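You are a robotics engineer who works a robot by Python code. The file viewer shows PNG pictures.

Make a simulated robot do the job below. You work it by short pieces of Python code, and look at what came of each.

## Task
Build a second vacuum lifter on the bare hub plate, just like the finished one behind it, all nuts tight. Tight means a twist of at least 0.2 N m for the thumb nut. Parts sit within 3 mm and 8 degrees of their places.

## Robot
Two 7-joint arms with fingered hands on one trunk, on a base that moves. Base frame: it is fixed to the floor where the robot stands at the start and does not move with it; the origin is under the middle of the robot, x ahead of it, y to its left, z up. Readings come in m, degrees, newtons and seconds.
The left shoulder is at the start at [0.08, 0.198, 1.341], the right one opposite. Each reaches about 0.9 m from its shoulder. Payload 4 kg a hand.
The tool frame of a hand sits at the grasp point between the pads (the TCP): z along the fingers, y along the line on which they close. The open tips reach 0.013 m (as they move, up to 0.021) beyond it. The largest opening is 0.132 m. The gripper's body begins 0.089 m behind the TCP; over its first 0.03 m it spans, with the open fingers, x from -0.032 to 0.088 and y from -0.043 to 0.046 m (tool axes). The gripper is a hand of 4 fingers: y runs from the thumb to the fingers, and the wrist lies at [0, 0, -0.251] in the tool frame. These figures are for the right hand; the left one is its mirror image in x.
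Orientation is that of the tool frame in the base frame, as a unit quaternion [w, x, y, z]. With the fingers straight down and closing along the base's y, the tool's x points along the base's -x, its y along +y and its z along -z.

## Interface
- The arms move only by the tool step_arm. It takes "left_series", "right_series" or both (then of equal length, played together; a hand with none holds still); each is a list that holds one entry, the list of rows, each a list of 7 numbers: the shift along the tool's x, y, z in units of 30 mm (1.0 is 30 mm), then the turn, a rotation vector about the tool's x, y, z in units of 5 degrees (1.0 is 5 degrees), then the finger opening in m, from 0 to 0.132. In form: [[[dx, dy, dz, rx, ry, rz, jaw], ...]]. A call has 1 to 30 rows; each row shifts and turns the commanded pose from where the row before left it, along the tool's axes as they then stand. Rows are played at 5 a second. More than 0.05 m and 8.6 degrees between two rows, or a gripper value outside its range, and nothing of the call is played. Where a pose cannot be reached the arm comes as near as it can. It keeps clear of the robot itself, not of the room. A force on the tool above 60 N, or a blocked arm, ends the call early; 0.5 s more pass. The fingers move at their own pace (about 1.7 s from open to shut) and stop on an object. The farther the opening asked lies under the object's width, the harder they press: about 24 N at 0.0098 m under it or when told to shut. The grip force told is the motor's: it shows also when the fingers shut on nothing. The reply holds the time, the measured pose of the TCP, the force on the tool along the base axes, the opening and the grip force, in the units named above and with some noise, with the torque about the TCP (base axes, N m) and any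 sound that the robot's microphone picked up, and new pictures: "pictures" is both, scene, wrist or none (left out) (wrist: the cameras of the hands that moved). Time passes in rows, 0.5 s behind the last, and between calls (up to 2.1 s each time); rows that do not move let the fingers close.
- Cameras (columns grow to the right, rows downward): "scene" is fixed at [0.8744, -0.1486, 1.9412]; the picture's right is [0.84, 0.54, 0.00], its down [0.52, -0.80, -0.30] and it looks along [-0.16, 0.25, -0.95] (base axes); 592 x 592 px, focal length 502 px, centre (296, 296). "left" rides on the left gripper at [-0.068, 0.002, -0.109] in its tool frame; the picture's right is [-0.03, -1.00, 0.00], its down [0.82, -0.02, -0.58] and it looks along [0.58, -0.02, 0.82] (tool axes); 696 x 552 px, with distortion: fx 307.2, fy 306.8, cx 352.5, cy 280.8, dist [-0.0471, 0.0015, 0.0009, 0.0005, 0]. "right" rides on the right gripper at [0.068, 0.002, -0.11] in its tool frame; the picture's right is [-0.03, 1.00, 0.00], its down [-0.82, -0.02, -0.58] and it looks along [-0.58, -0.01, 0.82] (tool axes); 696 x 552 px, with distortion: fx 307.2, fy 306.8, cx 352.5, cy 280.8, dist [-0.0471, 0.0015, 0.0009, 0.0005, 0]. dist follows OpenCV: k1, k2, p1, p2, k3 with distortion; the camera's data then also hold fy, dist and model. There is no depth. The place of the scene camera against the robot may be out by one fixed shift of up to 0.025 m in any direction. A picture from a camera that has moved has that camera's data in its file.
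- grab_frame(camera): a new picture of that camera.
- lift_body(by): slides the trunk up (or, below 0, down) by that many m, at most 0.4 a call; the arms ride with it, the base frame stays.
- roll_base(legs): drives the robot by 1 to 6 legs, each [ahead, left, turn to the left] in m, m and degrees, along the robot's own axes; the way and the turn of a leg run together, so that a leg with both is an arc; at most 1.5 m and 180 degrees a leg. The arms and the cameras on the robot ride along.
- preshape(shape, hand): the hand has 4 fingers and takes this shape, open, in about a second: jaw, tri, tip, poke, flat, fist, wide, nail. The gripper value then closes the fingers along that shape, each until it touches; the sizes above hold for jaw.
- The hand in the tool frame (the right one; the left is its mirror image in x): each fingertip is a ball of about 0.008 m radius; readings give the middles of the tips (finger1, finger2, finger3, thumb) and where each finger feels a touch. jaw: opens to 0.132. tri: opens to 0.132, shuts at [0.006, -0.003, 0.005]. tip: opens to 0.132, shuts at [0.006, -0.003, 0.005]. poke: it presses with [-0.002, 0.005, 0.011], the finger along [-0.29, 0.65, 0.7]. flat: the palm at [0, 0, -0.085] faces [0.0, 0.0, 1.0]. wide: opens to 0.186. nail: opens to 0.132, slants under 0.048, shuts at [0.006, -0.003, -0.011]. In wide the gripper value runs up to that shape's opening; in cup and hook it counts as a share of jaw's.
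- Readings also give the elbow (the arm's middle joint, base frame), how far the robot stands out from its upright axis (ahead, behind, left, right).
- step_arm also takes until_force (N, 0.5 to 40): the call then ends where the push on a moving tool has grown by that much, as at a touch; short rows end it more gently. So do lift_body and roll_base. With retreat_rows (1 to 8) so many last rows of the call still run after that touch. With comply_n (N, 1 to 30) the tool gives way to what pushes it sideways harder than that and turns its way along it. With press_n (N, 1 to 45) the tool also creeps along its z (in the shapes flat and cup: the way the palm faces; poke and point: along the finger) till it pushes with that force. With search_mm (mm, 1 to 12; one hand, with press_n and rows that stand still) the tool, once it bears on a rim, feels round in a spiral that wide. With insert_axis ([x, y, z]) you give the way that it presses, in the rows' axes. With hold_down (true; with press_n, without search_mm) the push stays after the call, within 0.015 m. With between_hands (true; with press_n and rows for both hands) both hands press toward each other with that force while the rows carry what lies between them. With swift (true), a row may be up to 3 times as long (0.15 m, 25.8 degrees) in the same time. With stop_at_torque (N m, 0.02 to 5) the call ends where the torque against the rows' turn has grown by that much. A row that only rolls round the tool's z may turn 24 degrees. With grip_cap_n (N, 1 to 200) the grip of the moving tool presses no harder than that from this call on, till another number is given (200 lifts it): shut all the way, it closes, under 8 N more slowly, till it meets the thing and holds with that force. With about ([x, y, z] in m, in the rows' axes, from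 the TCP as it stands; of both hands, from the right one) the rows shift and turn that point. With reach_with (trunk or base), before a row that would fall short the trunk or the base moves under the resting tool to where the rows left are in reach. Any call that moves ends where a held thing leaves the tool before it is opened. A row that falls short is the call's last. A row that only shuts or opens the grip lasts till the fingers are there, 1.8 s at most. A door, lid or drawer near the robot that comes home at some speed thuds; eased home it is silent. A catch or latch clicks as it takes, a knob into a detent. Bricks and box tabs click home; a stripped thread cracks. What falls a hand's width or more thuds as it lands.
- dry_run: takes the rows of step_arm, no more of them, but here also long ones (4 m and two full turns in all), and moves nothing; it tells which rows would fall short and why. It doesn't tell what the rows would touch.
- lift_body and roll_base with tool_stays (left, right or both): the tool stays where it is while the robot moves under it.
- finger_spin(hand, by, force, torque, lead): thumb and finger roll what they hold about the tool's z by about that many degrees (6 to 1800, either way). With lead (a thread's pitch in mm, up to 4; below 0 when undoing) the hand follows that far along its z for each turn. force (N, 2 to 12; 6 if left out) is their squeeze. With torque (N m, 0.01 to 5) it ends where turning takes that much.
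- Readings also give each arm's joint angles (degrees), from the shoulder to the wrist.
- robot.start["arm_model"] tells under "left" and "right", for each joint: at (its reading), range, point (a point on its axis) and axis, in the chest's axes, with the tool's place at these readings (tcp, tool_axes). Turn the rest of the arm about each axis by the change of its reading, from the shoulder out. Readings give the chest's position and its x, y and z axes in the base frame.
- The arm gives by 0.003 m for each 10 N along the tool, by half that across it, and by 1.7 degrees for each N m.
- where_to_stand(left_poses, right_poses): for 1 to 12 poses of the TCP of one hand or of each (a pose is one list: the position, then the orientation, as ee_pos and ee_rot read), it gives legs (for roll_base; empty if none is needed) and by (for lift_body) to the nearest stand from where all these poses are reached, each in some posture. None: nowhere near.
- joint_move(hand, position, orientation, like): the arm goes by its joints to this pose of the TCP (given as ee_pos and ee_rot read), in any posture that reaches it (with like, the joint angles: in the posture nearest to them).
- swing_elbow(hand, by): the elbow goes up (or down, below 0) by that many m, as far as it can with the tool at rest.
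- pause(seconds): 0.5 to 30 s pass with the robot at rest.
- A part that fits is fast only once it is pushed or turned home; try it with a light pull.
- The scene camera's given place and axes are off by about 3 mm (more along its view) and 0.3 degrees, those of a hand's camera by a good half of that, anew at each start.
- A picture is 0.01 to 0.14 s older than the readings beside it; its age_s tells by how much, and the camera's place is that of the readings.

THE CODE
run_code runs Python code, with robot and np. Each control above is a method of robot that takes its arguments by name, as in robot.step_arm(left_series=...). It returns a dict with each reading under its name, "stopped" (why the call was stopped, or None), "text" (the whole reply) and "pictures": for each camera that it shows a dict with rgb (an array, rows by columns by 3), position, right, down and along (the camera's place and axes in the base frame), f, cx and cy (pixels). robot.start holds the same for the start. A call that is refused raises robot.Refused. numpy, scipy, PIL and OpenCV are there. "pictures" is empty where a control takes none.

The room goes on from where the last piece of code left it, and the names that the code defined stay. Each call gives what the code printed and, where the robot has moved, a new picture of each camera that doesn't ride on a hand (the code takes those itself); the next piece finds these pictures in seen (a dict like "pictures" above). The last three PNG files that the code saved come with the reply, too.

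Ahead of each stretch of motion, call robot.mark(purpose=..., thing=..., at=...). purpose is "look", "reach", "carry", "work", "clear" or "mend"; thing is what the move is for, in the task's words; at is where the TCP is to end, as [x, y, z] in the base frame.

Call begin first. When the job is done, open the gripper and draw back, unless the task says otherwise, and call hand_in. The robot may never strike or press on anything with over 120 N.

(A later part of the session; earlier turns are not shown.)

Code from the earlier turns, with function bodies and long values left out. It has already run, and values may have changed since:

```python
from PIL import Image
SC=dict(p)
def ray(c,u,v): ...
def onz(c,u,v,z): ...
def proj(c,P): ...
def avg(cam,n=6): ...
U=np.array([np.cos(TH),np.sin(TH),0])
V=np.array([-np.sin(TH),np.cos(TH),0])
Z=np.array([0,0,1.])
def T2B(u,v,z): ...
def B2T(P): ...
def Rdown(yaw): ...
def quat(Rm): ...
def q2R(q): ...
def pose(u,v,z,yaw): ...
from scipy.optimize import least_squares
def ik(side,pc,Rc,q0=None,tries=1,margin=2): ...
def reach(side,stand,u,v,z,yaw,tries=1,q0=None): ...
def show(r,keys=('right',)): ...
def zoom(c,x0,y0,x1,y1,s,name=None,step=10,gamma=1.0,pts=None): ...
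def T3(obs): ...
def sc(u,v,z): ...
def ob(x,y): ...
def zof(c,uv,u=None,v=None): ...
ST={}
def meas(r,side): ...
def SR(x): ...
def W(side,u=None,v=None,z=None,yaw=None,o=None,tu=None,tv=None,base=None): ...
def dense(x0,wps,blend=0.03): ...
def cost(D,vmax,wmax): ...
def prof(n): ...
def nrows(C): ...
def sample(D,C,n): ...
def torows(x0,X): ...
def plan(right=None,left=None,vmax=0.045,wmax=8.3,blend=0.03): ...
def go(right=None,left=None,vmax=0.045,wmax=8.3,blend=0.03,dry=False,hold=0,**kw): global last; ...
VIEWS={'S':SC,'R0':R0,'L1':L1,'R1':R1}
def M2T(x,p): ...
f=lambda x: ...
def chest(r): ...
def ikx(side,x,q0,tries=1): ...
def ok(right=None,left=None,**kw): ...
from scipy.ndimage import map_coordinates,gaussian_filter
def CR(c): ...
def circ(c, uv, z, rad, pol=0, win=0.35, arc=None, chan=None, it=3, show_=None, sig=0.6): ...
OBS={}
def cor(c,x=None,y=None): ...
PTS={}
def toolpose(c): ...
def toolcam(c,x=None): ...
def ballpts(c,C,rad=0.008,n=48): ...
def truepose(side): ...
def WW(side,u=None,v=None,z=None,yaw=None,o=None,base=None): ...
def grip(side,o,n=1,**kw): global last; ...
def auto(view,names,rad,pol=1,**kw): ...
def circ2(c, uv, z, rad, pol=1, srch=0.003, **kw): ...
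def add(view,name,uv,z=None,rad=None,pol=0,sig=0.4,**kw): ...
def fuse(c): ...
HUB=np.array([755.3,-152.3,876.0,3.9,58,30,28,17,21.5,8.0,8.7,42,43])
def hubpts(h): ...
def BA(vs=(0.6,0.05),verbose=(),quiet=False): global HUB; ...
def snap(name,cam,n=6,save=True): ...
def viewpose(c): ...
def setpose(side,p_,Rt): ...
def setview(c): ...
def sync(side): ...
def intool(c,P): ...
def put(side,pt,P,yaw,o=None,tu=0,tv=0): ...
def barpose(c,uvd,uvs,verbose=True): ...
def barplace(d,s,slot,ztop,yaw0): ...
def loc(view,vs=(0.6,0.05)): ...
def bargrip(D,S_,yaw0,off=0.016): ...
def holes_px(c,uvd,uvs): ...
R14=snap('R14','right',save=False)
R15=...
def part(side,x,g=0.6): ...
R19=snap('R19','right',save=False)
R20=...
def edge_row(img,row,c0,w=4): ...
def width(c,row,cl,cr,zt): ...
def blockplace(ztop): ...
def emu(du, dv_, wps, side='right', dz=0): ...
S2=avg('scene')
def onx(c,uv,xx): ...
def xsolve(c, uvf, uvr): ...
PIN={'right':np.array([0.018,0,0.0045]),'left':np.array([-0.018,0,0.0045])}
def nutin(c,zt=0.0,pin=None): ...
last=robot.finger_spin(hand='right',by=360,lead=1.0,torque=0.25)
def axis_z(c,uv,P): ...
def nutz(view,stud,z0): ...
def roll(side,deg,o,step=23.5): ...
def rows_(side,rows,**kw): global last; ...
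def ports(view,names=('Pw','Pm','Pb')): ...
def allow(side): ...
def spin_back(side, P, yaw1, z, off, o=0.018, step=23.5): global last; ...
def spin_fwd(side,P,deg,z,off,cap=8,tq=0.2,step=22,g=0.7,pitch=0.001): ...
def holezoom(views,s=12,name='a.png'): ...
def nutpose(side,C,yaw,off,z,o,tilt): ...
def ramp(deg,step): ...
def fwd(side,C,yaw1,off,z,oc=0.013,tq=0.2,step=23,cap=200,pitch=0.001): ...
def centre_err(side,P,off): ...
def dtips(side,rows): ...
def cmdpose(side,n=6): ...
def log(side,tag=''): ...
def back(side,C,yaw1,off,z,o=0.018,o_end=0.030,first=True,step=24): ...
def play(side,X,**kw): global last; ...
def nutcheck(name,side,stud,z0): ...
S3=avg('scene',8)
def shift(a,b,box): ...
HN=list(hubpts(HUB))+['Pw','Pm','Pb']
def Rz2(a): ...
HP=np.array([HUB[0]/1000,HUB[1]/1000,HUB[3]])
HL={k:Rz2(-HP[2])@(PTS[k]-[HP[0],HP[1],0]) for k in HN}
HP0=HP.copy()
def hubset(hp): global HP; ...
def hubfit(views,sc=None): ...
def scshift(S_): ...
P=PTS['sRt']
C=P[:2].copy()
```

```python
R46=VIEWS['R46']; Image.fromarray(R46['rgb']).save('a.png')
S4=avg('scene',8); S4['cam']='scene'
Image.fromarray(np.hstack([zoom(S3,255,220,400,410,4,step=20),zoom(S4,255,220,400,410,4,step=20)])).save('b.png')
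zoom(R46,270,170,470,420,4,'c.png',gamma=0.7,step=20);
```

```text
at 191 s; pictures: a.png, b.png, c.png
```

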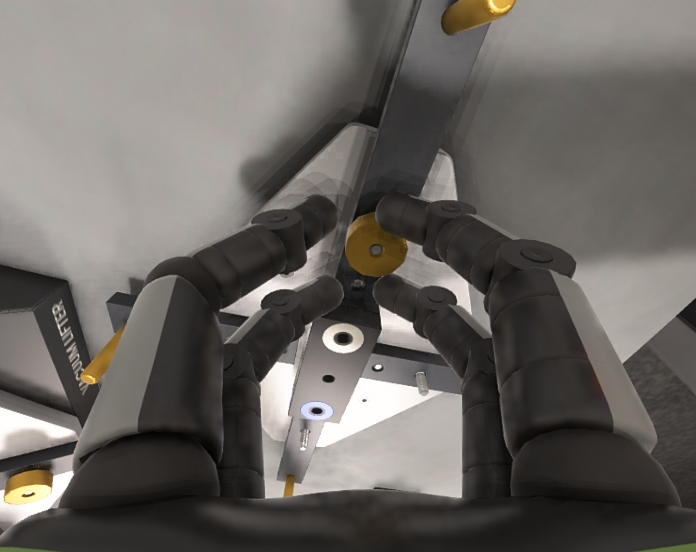

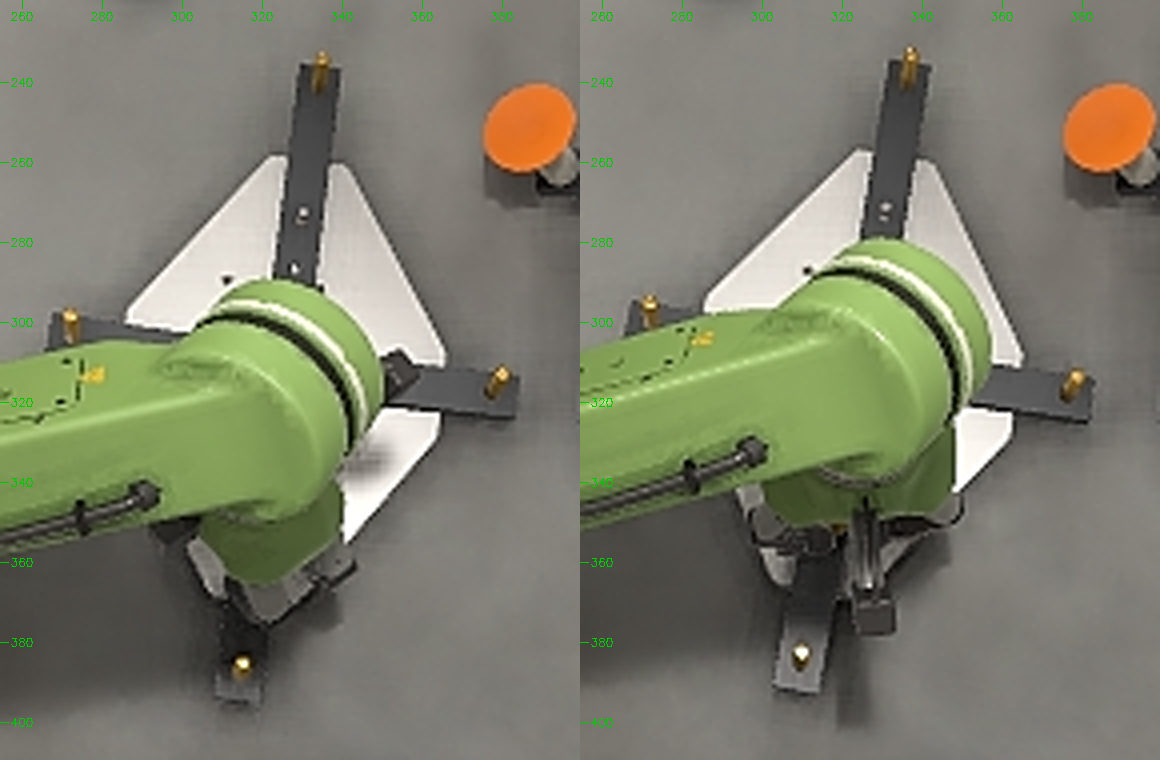

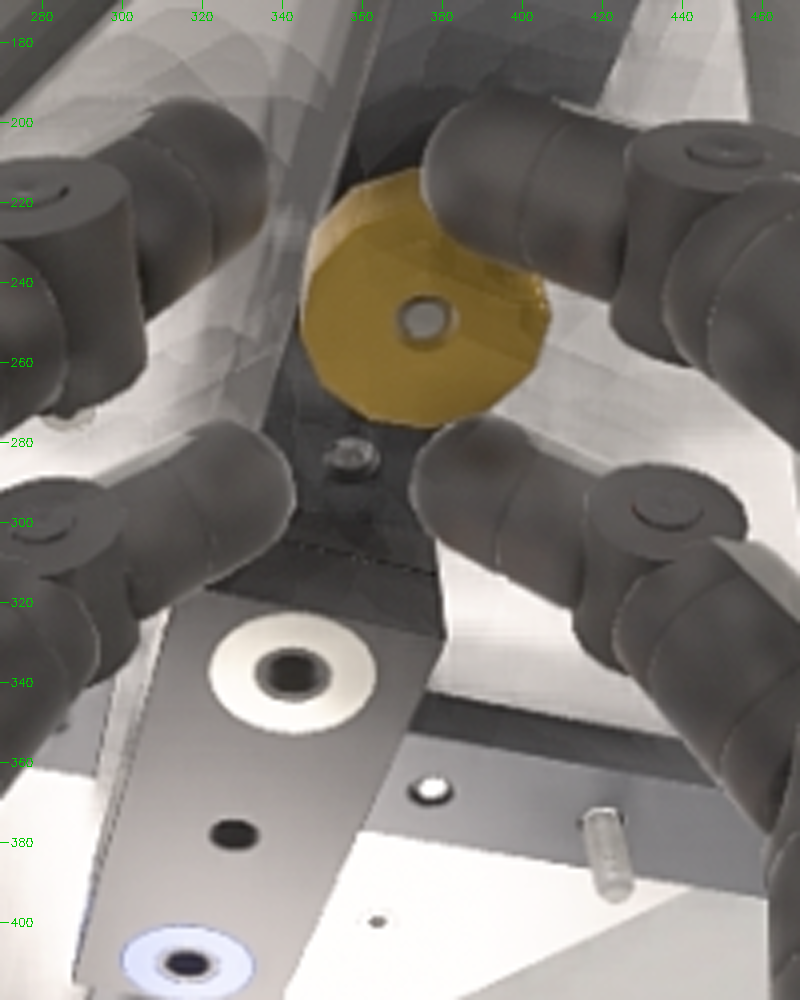

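```python
add('R46','Pw',(342.7,338),PTS['Pw'][2],0.0049,1,sig=0.3); add('R46','Pm',(327.7,377.8),PTS['Pm'][2],0.0034,1,sig=0.3); add('R46','Pb',(316,410.3),PTS['Pb'][2],0.0048,1,sig=0.4)
add('R46','h2',(363.6,399.8),sig=0.4); add('R46','sRt',(375.5,249),PTS['sRt'][2],0.0021,-1,sig=0.3,srch=0.001); add('R46','dNt',(377.3,366.3),sig=0.5)
def hubfit(views,sc=None,sig=(5,5,2)):
    I={v:[(HL[p],OBS[w,p][0],OBS[w,p][1]) for w,p in OBS if w==v and p in HL] for v in views}
    def f(x):
        res=[]; hp=HP+x[:3]*[1e-3,1e-3,1]
        for i,v in enumerate(views):
            y=x[3+6*i:9+6*i]; c=cor(VIEWS[v],None,y); res.append(y/([0.6]*3+[0.05]*3))
            for l,uv,sg in I[v]: res.append((proj(c,T2B(*(Rz2(hp[2])@l+[hp[0],hp[1],0])))[0]-uv)/sg)
        if sc:
            for l,d in sc:
                a=proj(cor(SC),T2B(*(Rz2(HP0[2])@l+[HP0[0],HP0[1],0])))[0]; b=proj(cor(SC),T2B(*(Rz2(hp[2])@l+[hp[0],hp[1],0])))[0]; res.append((b-a-d)/0.2)
        res.append(x[:3]/sig); return np.concatenate(res)
    s=least_squares(f,np.zeros(3+6*len(views))); s=least_squares(f,s.x,loss='soft_l1',f_scale=2.0); print('hub moved',s.x[:3].round(2),'max res',abs(s.fun).max().round(1))
    hubset(HP+s.x[:3]*[1e-3,1e-3,1]); print('HP',HP.round(4),'total',((HP-HP0)*[1000,1000,1]).round(1))
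    for i,v in enumerate(views): VIEWS[v]['dv']=s.x[3+6*i:9+6*i]; print(v,VIEWS[v]['dv'].round(2))
hubfit(['R46'],sig=(20,20,10)); print(PTS['sRt'])
o=circ2(cor(R46),(375.5,249),0.899,0.0124,-1,chan=(1,0.5,-1.5),srch=0.001,arc=(-20,200)); print(o,axis_z(R46,o[0],PTS['sRt']))
print(ST['right'],last['right_ft_force'])
```

```text
R46 Pw [342.7 338.4] [ 0.7552 -0.185 ] d 9.7 rms 0.06 good 1.00
R46 Pm [328.1 378.4] [ 0.7543 -0.1508] d 6.9 rms 0.05 good 1.00
R46 Pb [316.4 410.4] [ 0.7539 -0.1194] d 7.0 rms 0.04 good 1.00
R46 sRt [375.7 249.6] [ 0.7557 -0.2373] d 3.9 rms 0.06 good 1.00
hub moved [-2.7   2.59 -2.99] max res 2.3
HP [ 0.7543 -0.1521  0.8946] total [-1.6  1.5 -3.1]
R46 [-0.    0.01 -0.02 -0.01  0.    0.  ]
[ 0.75566848 -0.23723281  0.8991557 ]
(array([375.62092426, 250.28637315]), array([ 0.75555905, -0.23682212]), np.float64(0.012807482320982213), np.float64(0.11961752383689989), np.float64(0.9772727272727273)) [ 0.7557 -0.2372  0.8997]
[  0.76136752  -0.2311921    0.90278482 107.98988036  -0.326518    -0.48810819   0.013     ] [4.1, -4.0, 0.9]
at 191 s; pictures: none, as the robot has not moved
```

```python
P=PTS['sRt']; C=P[:2].copy()
robot.mark(purpose='work',thing='first thumb nut',at=list(T2B(P[0]+0.016,P[1]+0.008,0.9)))
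x0=ST['right'].copy()
X=[W('right',o=0.026),nutpose('right',C,100,0.003,0.902,0.026,(0,0))]+[nutpose('right',C,a,o_,0.9015,oo,(0,0)) for a,o_,oo in [(80,0,0.024),(58,0.002,0.028),(40,0.009,0.034),(30,0.0175,0.034),(30,0.018,0.034)]]
play('right',X,swift=True); centre_err('right',P,0.018); log('right','regrip')
R47=snap('R47','right')
```

```text
t 193.3 stop None
 right T[ 0.7704 -0.2317  0.9027] rpy[ 0.1 -0.  29.8] F[ 0.4 -4.9  3.8] M[ 0.08  0.01 -0.02] open 0.0335 grip 0.0 q[-23  11  28  71 126 141  29]
  | right joints allow a turn about the tool's z of: [150.0, -210.0]
stud in tool [15.6  2. ] tcp z 0.9026
   meas-cmd regrip [-1.  -3.   1.1]
at 193 s; pictures: scene, R47.png
```

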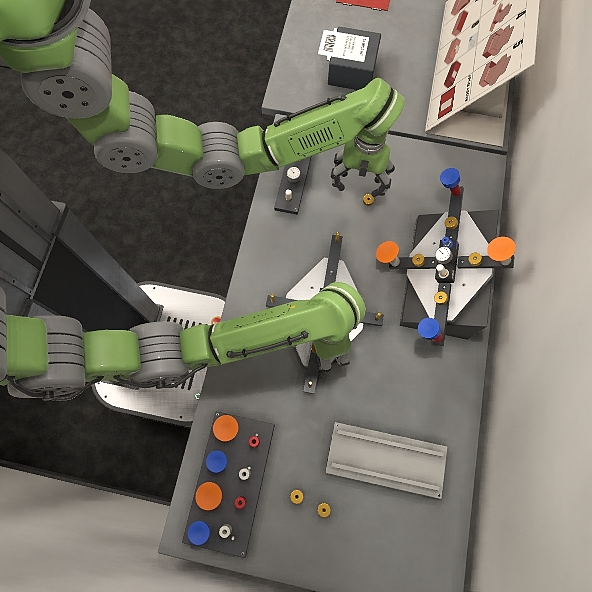

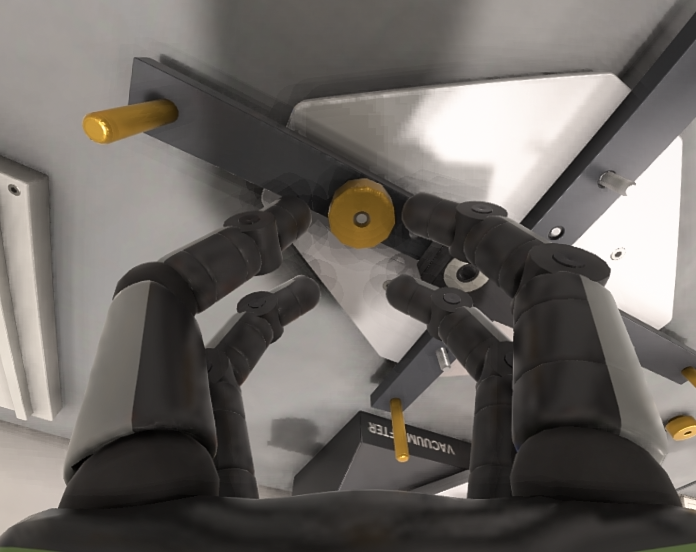

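```python
X=[nutpose('right',C,a,0.018,0.9008,0.034,(0,0)) for a in (24,10,-4,-10)]
play('right',X,swift=True); e=centre_err('right',P,0.018); log('right','regrip')
R48=snap('R48','right',save=False)
add('R48','sRt',proj(cor(R48),T2B(*P))[0],P[2],0.0021,-1,sig=0.3,srch=0.003); auto('R48',['dNt'],0.0019,-1,sig=0.5); auto('R48',['rk'],0.0014)
print(intool(R48,B2T(onz(cor(R48),*OBS['R48','sRt'][0],P[2])))*1000)
Image.fromarray(R48['rgb']).save('a.png')
```

```text
t 195.2 stop None
 right T[ 0.7732 -0.2396  0.8988] rpy[ -0.   -0.1 -10.1] F[-0.7 -0.5 -0.2] M[-0.01  0.03 -0.01] open 0.0345 grip 0.1 q[-21  13  22  75 124 142  66]
  | right joints allow a turn about the tool's z of: [110.0, -250.0]
stud in tool [17.7 -0.1] tcp z 0.8991
   meas-cmd regrip [-0.3  0.2 -1.7]
R48 sRt [356.3 219.1] [ 0.7559 -0.2369] d 3.9 rms 0.01 good 1.00
R48 dNt [580.5  75.2] [ 0.7245 -0.1528] d 4.2 rms 0.04 good 1.00
R48 rk [944.3 607.8] [-2.4274 -3.4125] d 6913.8 rms 311.76 good 0.56
  dropped
[17.56237539  0.28315874 -0.0949794 ]
at 195 s; pictures: scene, a.png
```

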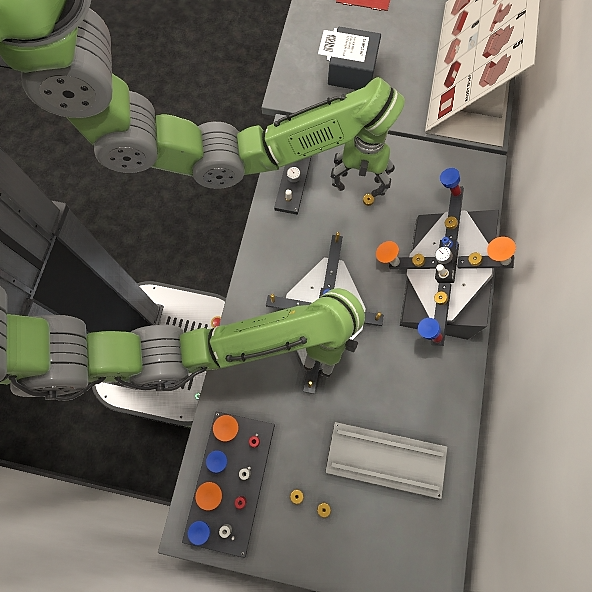

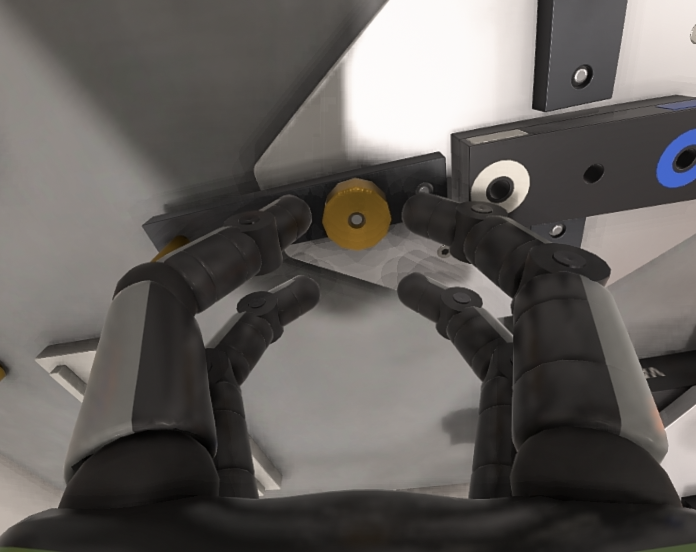

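```python
def ntq(side,off):
    sg=1 if side=='right' else -1
    Rt=q2R(last[side+'_ee_rot']); r_=Rt@np.array([sg*off,0,0]); M=np.array(last[side+'_ft_torque'])-np.cross(r_,last[side+'_ft_force'])
    print('   torque about the nut %.3f'%M[2],'grip',last[side+'_grasp_force'],last[side+'_fingertips'],last.get(side+'_touch')); return M[2]
rows_('right',[[0,0,0,0,0,0,0.0]]*3,grip_cap_n=200); ntq('right',0.0177)
rows_('right',[[0,0,0,0,0,2/5,0.0]]*8+[[0,0,0,0,0,0,0.0]]*3,about=[0.0177,0,0],stop_at_torque=0.3); ntq('right',0.0177)
R49=snap('R49','right',save=False)
Image.fromarray(np.hstack([zoom(R48,270,140,480,330,3,gamma=0.6,step=20),zoom(R49,270,140,480,330,3,gamma=0.6,step=20)])).save('a.png')
```

```text
t 196.9 stop None
 right T[ 0.7733 -0.2394  0.8988] rpy[ -0.   -0.1 -10.1] F[0.6 0.4 0. ] M[ 0.03 -0.    0.  ] open 0.0162 grip 0.1 q[-21  13  22  75 124 142  66]
  | right joints allow a turn about the tool's z of: [110.0, -250.0]
   torque about the nut 0.009 grip 0.1 [[0.0176, 0.0216, 0.0052], [-0.0182, 0.0059, 0.0062], [-0.0178, -0.0079, 0.007], [0.0191, -0.0207, 0.005]] None
t 200.8 stop None
 right T[ 0.7723 -0.2446  0.9015] rpy[ -0.2  -0.1 -25.7] F[-1.6  0.7 -0.6] M[-0.05 -0.05  0.22] open 0.0139 grip 23.8 q[-21  13  21  77 123 144  80]
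  | right joints allow a turn about the tool's z of: [90.0, -270.0]
   torque about the nut 0.219 grip 23.8 [[0.0187, 0.0172, 0.0033], [-0.0177, 0.0041, 0.0039], [-0.0176, -0.0067, 0.0034], [0.018, -0.0172, 0.0048]] [[0.0164, 0.0123, 0.0039], None, None, [0.0193, -0.0137, 0.0041]]
at 201 s; pictures: scene, a.png
```

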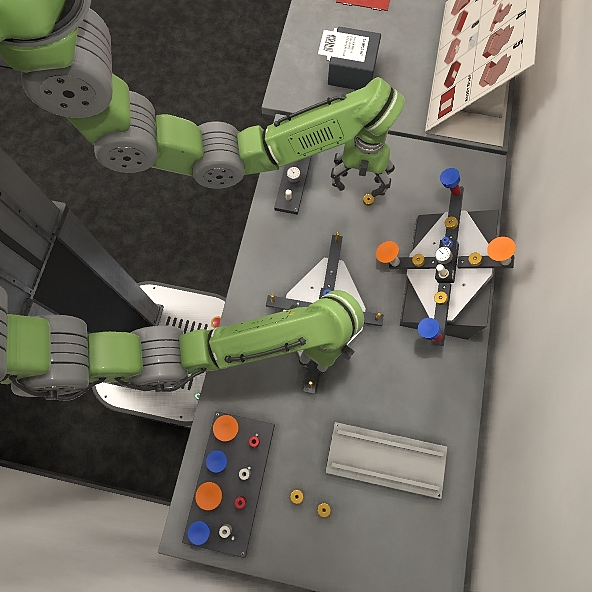

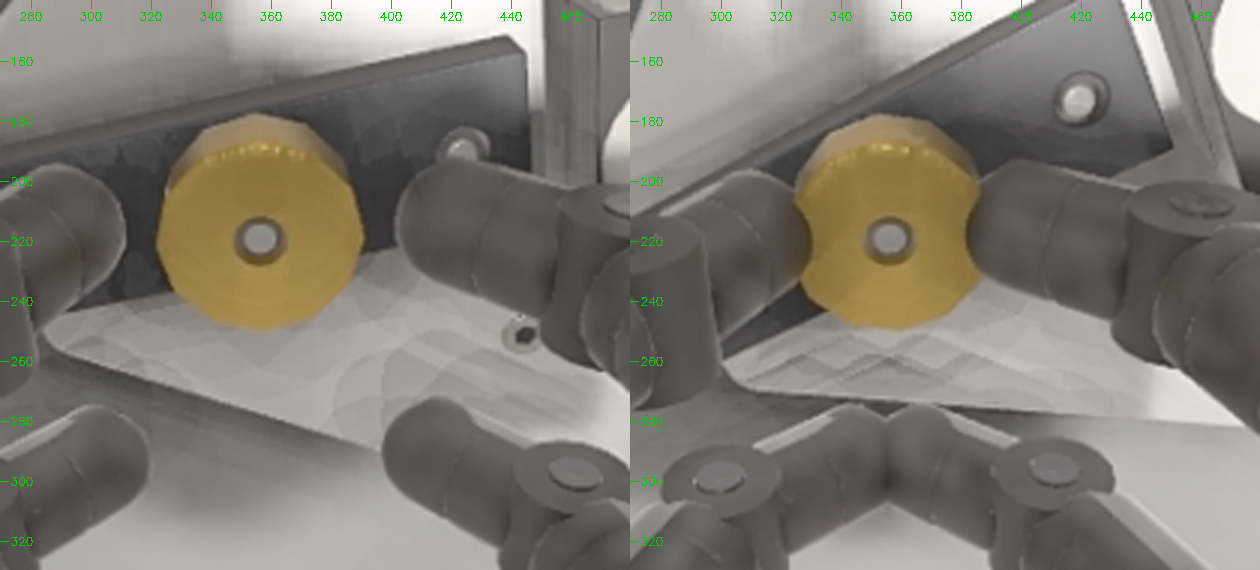

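```python
rows_('right',[[0,0,0,0,0,2/5,0.0]]*6+[[0,0,0,0,0,0,0.0]]*3,about=[0.0177,0,0],stop_at_torque=0.12); ntq('right',0.0177)
R50=snap('R50','right',save=False)
Image.fromarray(np.hstack([zoom(R49,300,160,420,270,5,gamma=0.6,step=20),zoom(R50,300,160,420,270,5,gamma=0.6,step=20)])).save('a.png')
```

```text
t 203.9 stop None
 right T[ 0.7695 -0.2473  0.9005] rpy[  0.1  -0.1 -37.5] F[-3.6 -0.7  0.3] M[-0.06 -0.03  0.27] open 0.0140 grip 23.8 q[-21  13  19  79 123 144  91]
  | right joints allow a turn about the tool's z of: [80.0, -280.0]
   torque about the nut 0.222 grip 23.8 [[0.0187, 0.0172, 0.0033], [-0.0177, 0.0041, 0.0039], [-0.0176, -0.0067, 0.0034], [0.018, -0.0172, 0.0048]] [[0.017, 0.0109, 0.0034], None, None, [0.0191, -0.0135, 0.0044]]
at 204 s; pictures: scene, a.png
```

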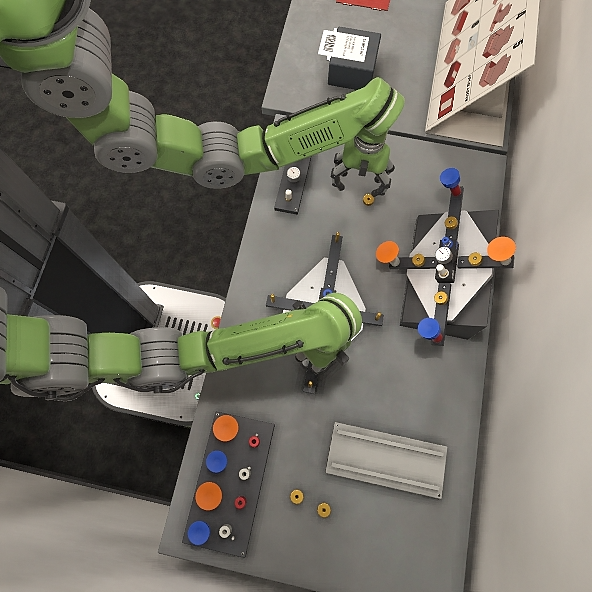

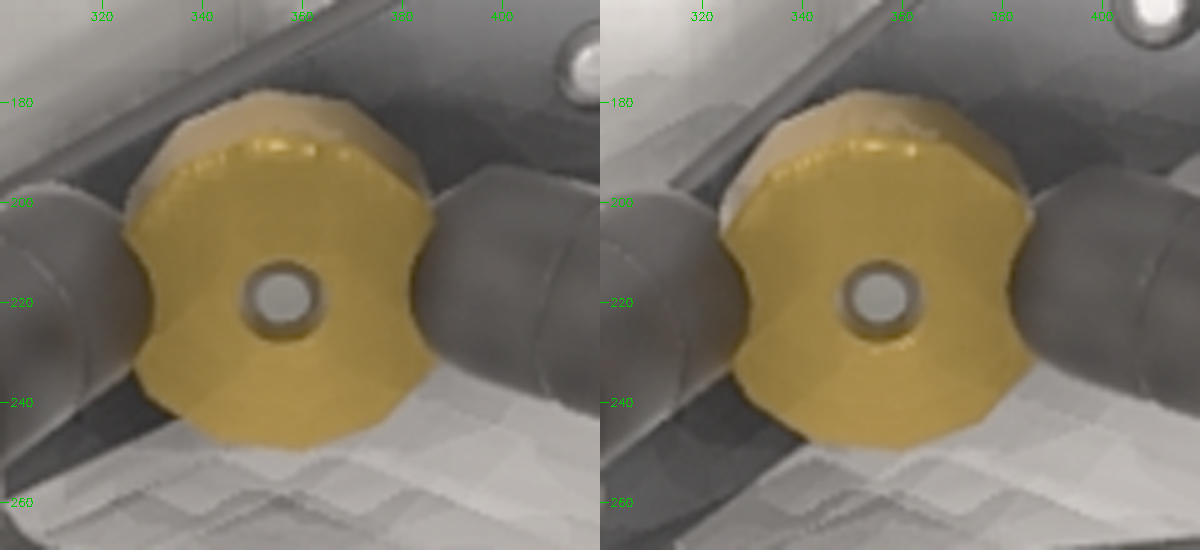

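```python
for i in range(2):
    rows_('right',[[0,0,0,0,0,3/5,0.0]]*6+[[0,0,0,0,0,0,0.0]]*3,about=[0.0177,0,0],stop_at_torque=0.14); m=ntq('right',0.0177)
    R51=snap('R51','right',save=False)
    if last['stopped'] or m>0.29: break
Image.fromarray(np.hstack([zoom(R50,300,160,420,270,5,gamma=0.6,step=20),zoom(R51,300,160,420,270,5,gamma=0.6,step=20)])).save('a.png')
S5=avg('scene',8); print(scshift.__name__,[shift(S4,S5,bx) for bx in [(305,228,350,265),(365,305,390,330),(262,292,284,312)]])
```

```text
t 206.2 stop None
 right T[ 0.7645 -0.249   0.8997] rpy[ -0.2   0.4 -55.8] F[-5.1  5.6  0.9] M[-0.06 -0.01  0.07] open 0.0141 grip 23.8 q[-20  13  18  81 121 146 108]
  | right joints allow a turn about the tool's z of: [60.0, -300.0]
   torque about the nut 0.051 grip 23.8 [[0.0181, 0.0159, 0.0036], [-0.0177, 0.0041, 0.0039], [-0.0176, -0.0067, 0.0034], [0.0195, -0.0163, 0.004]] [[0.0164, 0.0116, 0.0038], None, None, [0.018, -0.0123, 0.0035]]
t 207.8 stop stopped in row 5 (right hand): the torque grew by the amount asked; the commanded pose is now the measured one
 right T[ 0.7601 -0.248   0.9013] rpy[ -0.3   0.2 -67.9] F[-3.4  6.5  0.4] M[-0.03  0.02  0.15] open 0.0139 grip 23.9 q[-21  13  16  83 120 148 119]
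  | right joints allow a turn about the tool's z of: [50.0, -310.0] | stopped in row 5 (right hand): the torque grew by the amount asked; the commanded pose is now the measured one
   torque about the nut 0.137 grip 23.9 [[0.0181, 0.0159, 0.0036], [-0.0177, 0.0041, 0.0039], [-0.0176, -0.0067, 0.0034], [0.0202, -0.0155, 0.0042]] [[0.0159, 0.0119, 0.004], None, None, [0.0182, -0.0114, 0.0033]]
scshift [array([ 0.03, -0.03], dtype=float32), array([0.01, 0.02], dtype=float32), array([5.27, 9.73], dtype=float32)]
at 208 s; pictures: scene, a.png
```

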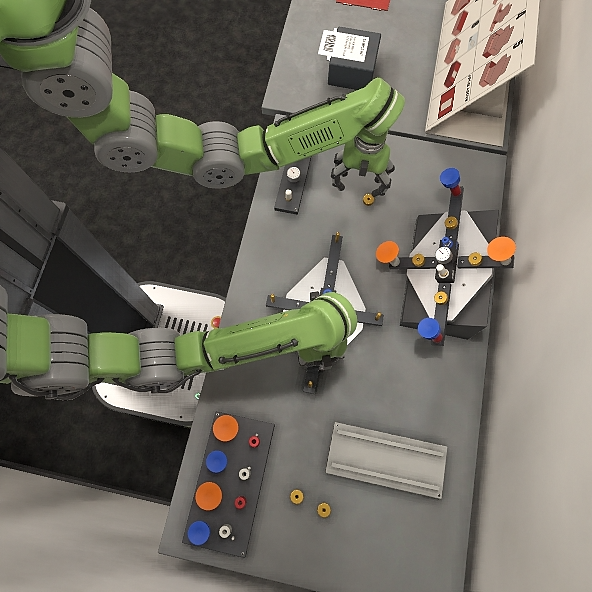

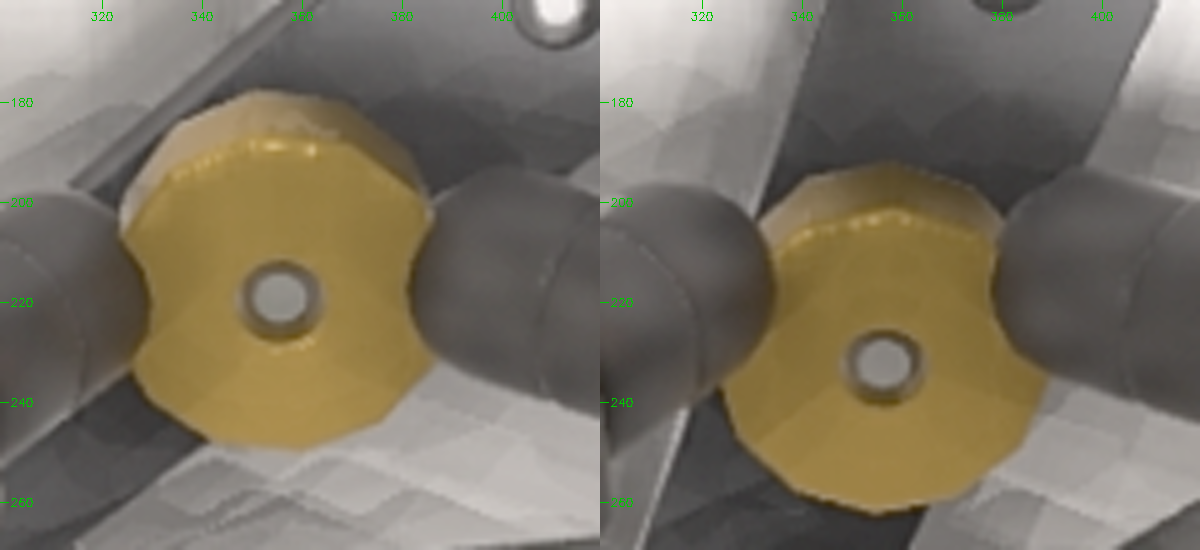

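```python
def nutangle(c,z=None,P=None):
    # phase (mod 30 deg, table frame) of the nut's twelve corners, from its outline
    cc=cor(c); g=gaussian_filter(c['rgb'].astype(float)@np.array([1,0.5,-1.5]),0.6)
    z=P[2] if z is None else z
    o=circ2(cc,proj(cc,T2B(P[0],P[1],z))[0],z,0.0021,-1,srch=0.002); Cc=o[1]
    p_,Rt=viewpose(c); xa=B2T(Rt[:,0])*(1 if c['cam']=='right' else -1); a0=np.arctan2(xa[1],xa[0])
    out=[]
    for arc,zz in ((np.arange(130,231,2.),z),(np.arange(-40,41,2.),z-0.0124)):
        ang=a0+np.radians(arc); dirs=np.stack([np.cos(ang),np.sin(ang)],1); rs=np.linspace(0.0112,0.0142,61)
        Q=Cc+dirs[:,None,:]*rs[None,:,None]; q=proj(cc,(Q[...,0,None]*U+Q[...,1,None]*V+zz*Z).reshape(-1,3))
        I=map_coordinates(g,[q[:,1],q[:,0]],order=3,prefilter=False).reshape(len(ang),-1); G=np.clip(-np.gradient(I,axis=1),0,None)**3
        r_=(G*rs).sum(1)/G.sum(1); t=ang-ang.mean()
        A=np.stack([np.cos(12*ang),np.sin(12*ang),t*0+1,t,t*t],1); k=np.linalg.lstsq(A,r_,rcond=None)[0]; out.append(k[0]+1j*k[1])
    return round(np.degrees(np.angle(sum(out)))/12%30,1),[round(np.degrees(np.angle(o_))/12%30,1) for o_ in out],(intool(c,np.r_[Cc,z])*1000).round(1)
for v in ('R48','R49','R50','R51'): print(v,nutangle(VIEWS[v],P=P))
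ST['right'][3]=-68; print(setpose('right',*cmdpose('right',4)))
X=[W('right',o=0.034)]+[nutpose('right',C,a,o_,0.9003,0.032,(0,0)) for a,o_ in [(-55,0.016),(-35,0.018),(-20,0.018),(-15,0.018)]]
play('right',X,swift=True); centre_err('right',P,0.018)
rows_('right',[[0,0,0,0,0,0,0.0]]*6); ntq('right',0.018)
print(nutangle(snap('tmp','right',n=3,save=False),P=P))
```

```text
R48 (np.float64(21.3), [np.float64(21.2), np.float64(21.4)], array([17.6,  0.3, -0.1]))
R49 (np.float64(10.2), [np.float64(9.9), np.float64(10.6)], array([16.9,  0.2,  1.4]))
R50 (np.float64(28.7), [np.float64(28.6), np.float64(28.9)], array([17.3,  0. ,  0.5]))
R51 (np.float64(18.3), [np.float64(18.4), np.float64(18.1)], array([11. ,  0.2,  2.1]))
[  0.7609  -0.2507   0.9002 -67.7157   0.0932   0.1022   0.    ]
t 212.1 stop None
 right T[ 0.7724 -0.241   0.9004] rpy[ -0.2   0.  -15.1] F[-0.3  1.1 -0.5] M[ 0.    0.01 -0.02] open 0.0312 grip 0.1 q[-21  13  22  76 124 143  70]
  | right joints allow a turn about the tool's z of: [100.0, -260.0]
stud in tool [17.2 -0.2] tcp z 0.9008
t 214.1 stop None
 right T[ 0.7737 -0.2405  0.8997] rpy[ -0.1   0.1 -15.4] F[-0.6  2.5 -0.3] M[ 0.04 -0.04 -0.08] open 0.0151 grip 24.1 q[-21  13  21  76 124 143  71]
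  | right joints allow a turn about the tool's z of: [100.0, -260.0]
   torque about the nut -0.040 grip 24.1 [[0.0176, 0.0171, 0.0052], [-0.0169, 0.0059, 0.0038], [-0.018, -0.004, 0.0043], [0.0189, -0.0176, 0.0045]] [[0.0194, 0.0123, 0.0046], None, None, [0.0168, -0.0128, 0.0043]]
(np.float64(19.1), [np.float64(18.9), np.float64(19.4)], array([16.9, -0.1,  0.2]))
at 214 s; pictures: scene
```

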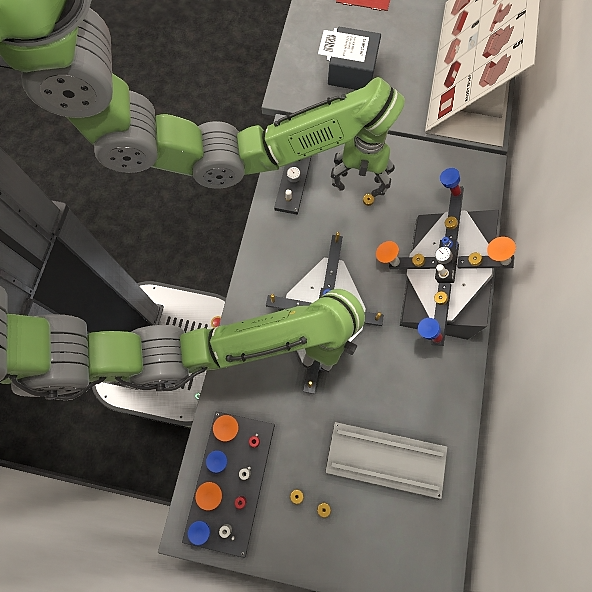

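```python
def tstep(side,deg,off,P,n=2,shift=(0,0)):
    global last
    sg=1 if side=='right' else -1
    last=robot.step_arm(**{side+'_series':[[[shift[0]/0.03/n,shift[1]/0.03/n,0,0,0,deg/n/5,0.0]]*n]},about=[sg*off,0,0]); ST[side][3]-=deg
    Rt=q2R(last[side+'_ee_rot']); F=np.array(last[side+'_ft_force']); M=np.array(last[side+'_ft_torque'])-np.cross(Rt@np.array([sg*off,0,0]),F)
    a=nutangle(snap('tmp',side,n=3,save=False),P=P)
    print('yaw %.1f'%meas(last,side)[1][2],'M %.3f'%M[2],'Ftool',(Rt.T@F).round(1),'nut',a[0],a[2],last['stopped']); return M[2],Rt.T@F,a
sh=(0,0)
for i in range(4):
    m,F,a=tstep('right',4,0.017,P,shift=sh); sh=tuple(np.where(abs(F[:2])>1.2,F[:2]*0.00015,0))
    if m>0.3 or abs(a[2][0]-17)>2.5: break
```

```text
yaw -19.4 M -0.036 Ftool [-0.   0.8  0.2] nut 19.0 [17.5  0.1  0. ] None
yaw -22.9 M -0.013 Ftool [-0.4  0.4  0.4] nut 18.8 [16.9 -0.   0.9] None
yaw -27.2 M 0.037 Ftool [-0.   1.6  0.2] nut 18.9 [17.2 -0.   0.2] None
yaw -31.1 M 0.088 Ftool [-0.  -0.1  1.5] nut 19.1 [16.8 -0.1  1. ] None
at 218 s; pictures: scene
```

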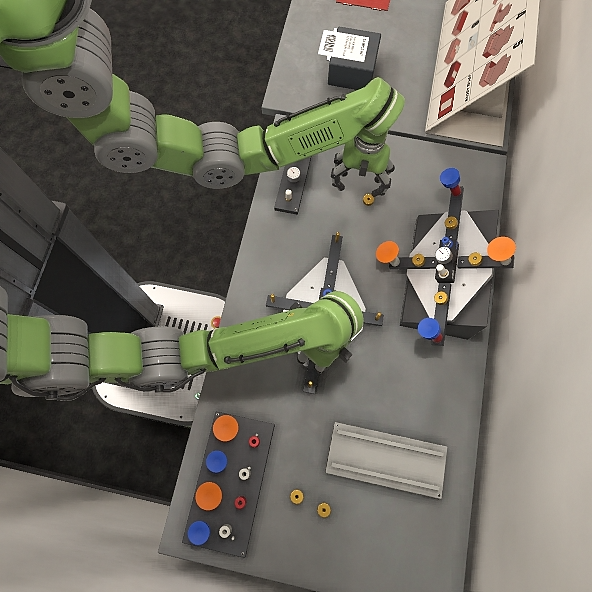

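```python
print(last['right_fingertips'],last['right_touch'],last['right_grasp_force'],last['right_opening'])
R52=snap('R52','right',save=False)
Image.fromarray(np.hstack([zoom(R50,260,160,460,330,3,gamma=0.6,step=20),zoom(R52,260,160,460,330,3,gamma=0.6,step=20)])).save('a.png')
```

```text
[[0.0176, 0.0171, 0.0052], [-0.0169, 0.0059, 0.0038], [-0.018, -0.004, 0.0043], [0.0179, -0.0163, 0.004]] [[0.0189, 0.0119, 0.0054], None, None, [0.0184, -0.0124, 0.0035]] 23.6 0.0142
at 218 s; pictures: a.png
```

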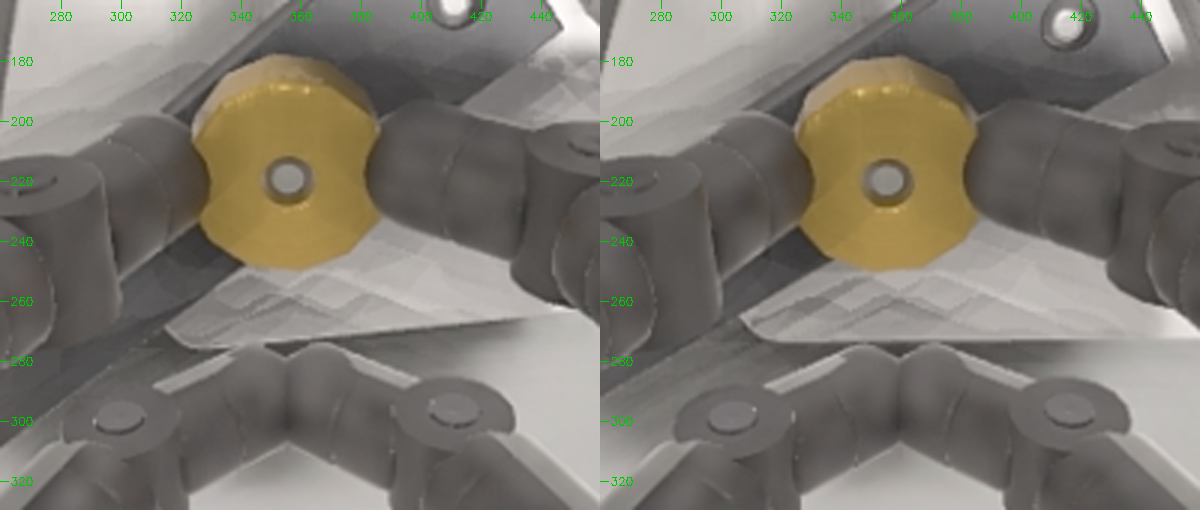

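```python
rows_('right',[[0,0,0,0,0,2/5,0.0]]*8+[[0,0,0,0,0,0,0.0]]*3,about=[0.017,0,0],stop_at_torque=0.2); ntq('right',0.017)
print(nutangle(snap('tmp','right',n=3,save=False),P=P))
last=robot.pause(seconds=0.5); show(last); ntq('right',0.017)
```

```text
t 220.1 stop stopped in row 8 (right hand): the torque grew by the amount asked; the commanded pose is now the measured one
 right T[ 0.7678 -0.2488  0.9016] rpy[ -0.1  -0.  -44.3] F[-0.5 -2.5  0. ] M[-0.06 -0.03  0.24] open 0.0141 grip 24.0 q[-21  14  18  79 122 145  97]
  | right joints allow a turn about the tool's z of: [70.0, -290.0] | stopped in row 8 (right hand): the torque grew by the amount asked; the commanded pose is now the measured one
   torque about the nut 0.204 grip 24.0 [[0.0177, 0.0163, 0.0039], [-0.0169, 0.0059, 0.0038], [-0.018, -0.004, 0.0043], [0.0165, -0.0165, 0.0037]] [[0.0181, 0.0113, 0.0034], None, None, [0.0178, -0.013, 0.0039]]
(np.float64(18.3), [np.float64(18.0), np.float64(18.7)], array([17.4, -0.5,  1.5]))
t 220.6 stop None
 right T[ 0.7678 -0.2488  0.9015] rpy[ -0.1   0.1 -44.3] F[ 0.4 -1.8  0.1] M[-0.01 -0.02  0.23] open 0.0141 grip 24.4 q[-21  14  19  79 122 145  97]
   torque about the nut 0.213 grip 24.4 [[0.0177, 0.0163, 0.0039], [-0.0169, 0.0059, 0.0038], [-0.018, -0.004, 0.0043], [0.0165, -0.0165, 0.0037]] [[0.0178, 0.0117, 0.0048], None, None, [0.0174, -0.0136, 0.0049]]
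at 221 s; pictures: scene
```

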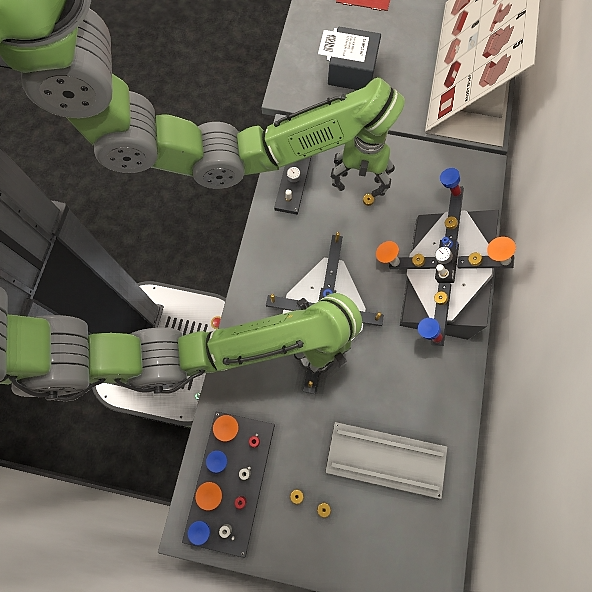

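```python
sh=(0,0)
for i in range(3):
    m,F,a=tstep('right',3,0.0174,P,shift=sh); sh=tuple(np.where(abs(F[:2])>1.2,F[:2]*0.00012,0))
    if m>0.3 or m<0.15 or abs(a[2][0]-17)>2.5: break
```

```text
yaw -47.0 M 0.304 Ftool [-1.1  0.2  0.6] nut 17.7 [17.3 -0.4  1.2] None
at 222 s; pictures: scene
```

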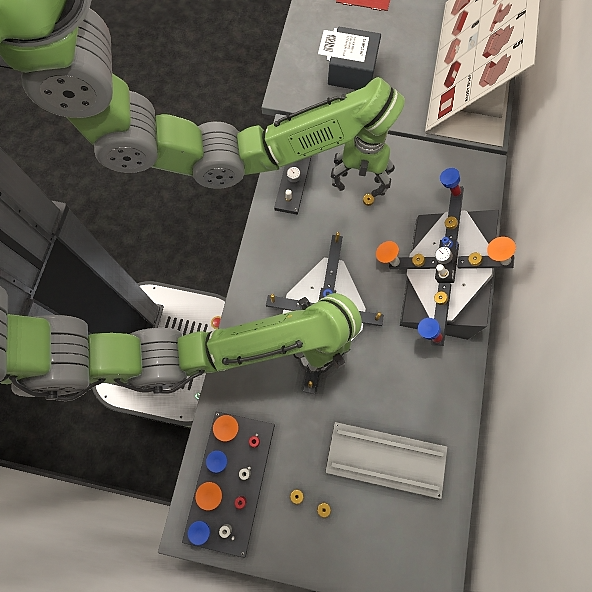

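```python
tc=toolcam(R20)
def ont(c,uv,zt):
    o,d=ray(toolcam(c),*uv); return (o+d*(zt-o[2])/d[2])*1000
print('pin base near edge',ont(R19,(356,162),0.0007),'width',np.linalg.norm(ont(R19,(344.5,172),0.0007)-ont(R19,(367.5,172),0.0007)))
for zt in (-0.039,-0.040,-0.041,-0.042): print(zt,ont(R19,(357.8,221.7),zt),np.linalg.norm(ont(R19,(341.3,220),zt+0.001)-ont(R19,(374.2,220),zt+0.001)))
print('long: base near edge',ont(R14,(358.5,341),0.0012),[ont(R15,(359.5,417),zt).round(1) for zt in (-0.039,-0.041)])
R44=VIEWS['R44']; Image.fromarray(R44['rgb']).save('a.png')
def seatgap(c,P,z=None):
    cc=cor(c); o=circ2(cc,proj(cc,T2B(*P))[0],P[2],0.0021,-1,srch=0.003); h=circ2(cc,o[0],P[2],0.0034,1,chan=(1,0.3,-1.2),srch=0.0012)
    return o[0].round(2),h[0].round(2),round(h[2]*2000,1),round((zof(cc,h[0],*o[1])[2]-P[2])*1000,2)
for v in ('R48','R50','R52'): print(v,seatgap(VIEWS[v],P))
hp=HP.copy(); hubset([0.7570,-0.1547,3.88]); print([(v,seatgap(VIEWS[v],PTS['sRt'])) for v in ('R44','R45')]); hubset(hp)
```

```text
pin base near edge [38.20064383  0.56608587  0.7       ] width 7.958959739525455
-0.039 [ 34.17730246   0.46611106 -39.        ] 7.987751926145427
-0.04 [ 34.63191183   0.45688659 -40.        ] 7.872382030673796
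-0.041 [ 35.0865212    0.44766213 -41.        ] 7.7570121352021655
-0.042 [ 35.54113057   0.43843767 -42.        ] 7.641642239730534
long: base near edge [-49.00721301   0.18334004   1.2       ] [array([-50.5,  -0.2, -39. ]), array([-47.2,  -0.2, -41. ])]
R48 (array([356.32, 219.1 ]), array([356.24, 220.05]), np.float64(6.6), np.float64(0.84))
R50 (array([355.57, 219.13]), array([355.57, 219.95]), np.float64(6.6), np.float64(0.74))
R52 (array([355.34, 219.75]), array([355.32, 220.54]), np.float64(6.6), np.float64(0.74))
[('R44', (array([357.17, 234.24]), array([357.24, 236.26]), np.float64(6.7), np.float64(1.74))), ('R45', (array([355.63, 235.1 ]), array([355.65, 236.11]), np.float64(6.6), np.float64(0.84)))]
at 222 s; pictures: a.png
```

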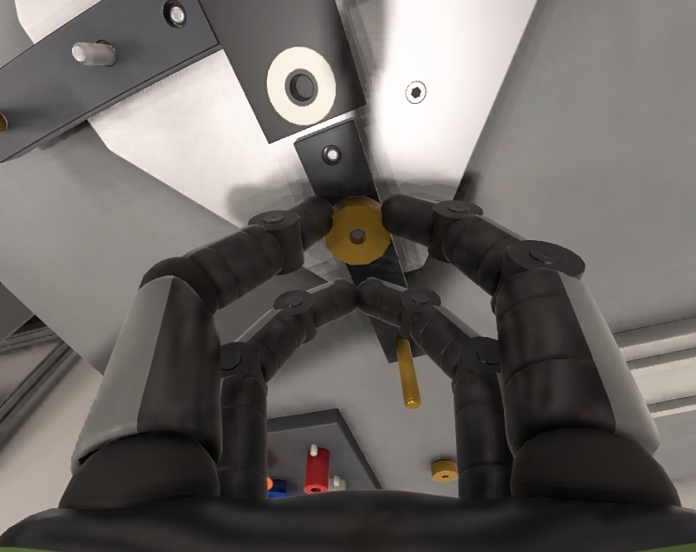

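```python
print(setpose('right',*cmdpose('right',4)))
robot.mark(purpose='clear',thing='first thumb nut',at=list(T2B(*ST['right'][:2],0.96)))
grip('right',0.034)
N2=PTS['N2']; x=put('right',PIN['right'],[N2[0],N2[1],0.8722],75,0.036)
robot.mark(purpose='reach',thing='second thumb nut',at=list(T2B(*x[:3])))
wp=[WW('right',z=0.962,o=0.035),W('right',z=0.955,yaw=68,base=x),W('right',z=0.893,base=x)]
if ok(wp):
    go(wp,blend=0.03); log('right','N2'); R53=snap('R53','right')
```

```text
[  0.7682  -0.2494   0.8998 -47.6233  -0.0199   0.1075   0.    ]
t 223.7 stop None
 right T[ 0.7677 -0.2496  0.8999] rpy[ -0.4   0.1 -47.5] F[0.2 0.8 0.3] M[ 0.03  0.01 -0.03] open 0.0352 grip 0.0 q[-21  14  18  80 122 146 100]
  | right joints allow a turn about the tool's z of: [70.0, -290.0]
18 ['every row is in reach']
t 227.7 stop None
 right T[ 0.7797 -0.5149  0.8927] rpy[ 0.   0.2 75. ] F[-1.1  0.3  0.4] M[-0.05 -0.01 -0.03] open 0.0359 grip 0.1 q[ 14  -2  51  54 134 128 -44]
  | right joints allow a turn about the tool's z of: [230.0, -140.0]
  err mm right [ 0.5 -1.8 -0.3] rows 18
   meas-cmd N2 [ 1.2 -2.1 -0.5]
at 228 s; pictures: scene, R53.png
```

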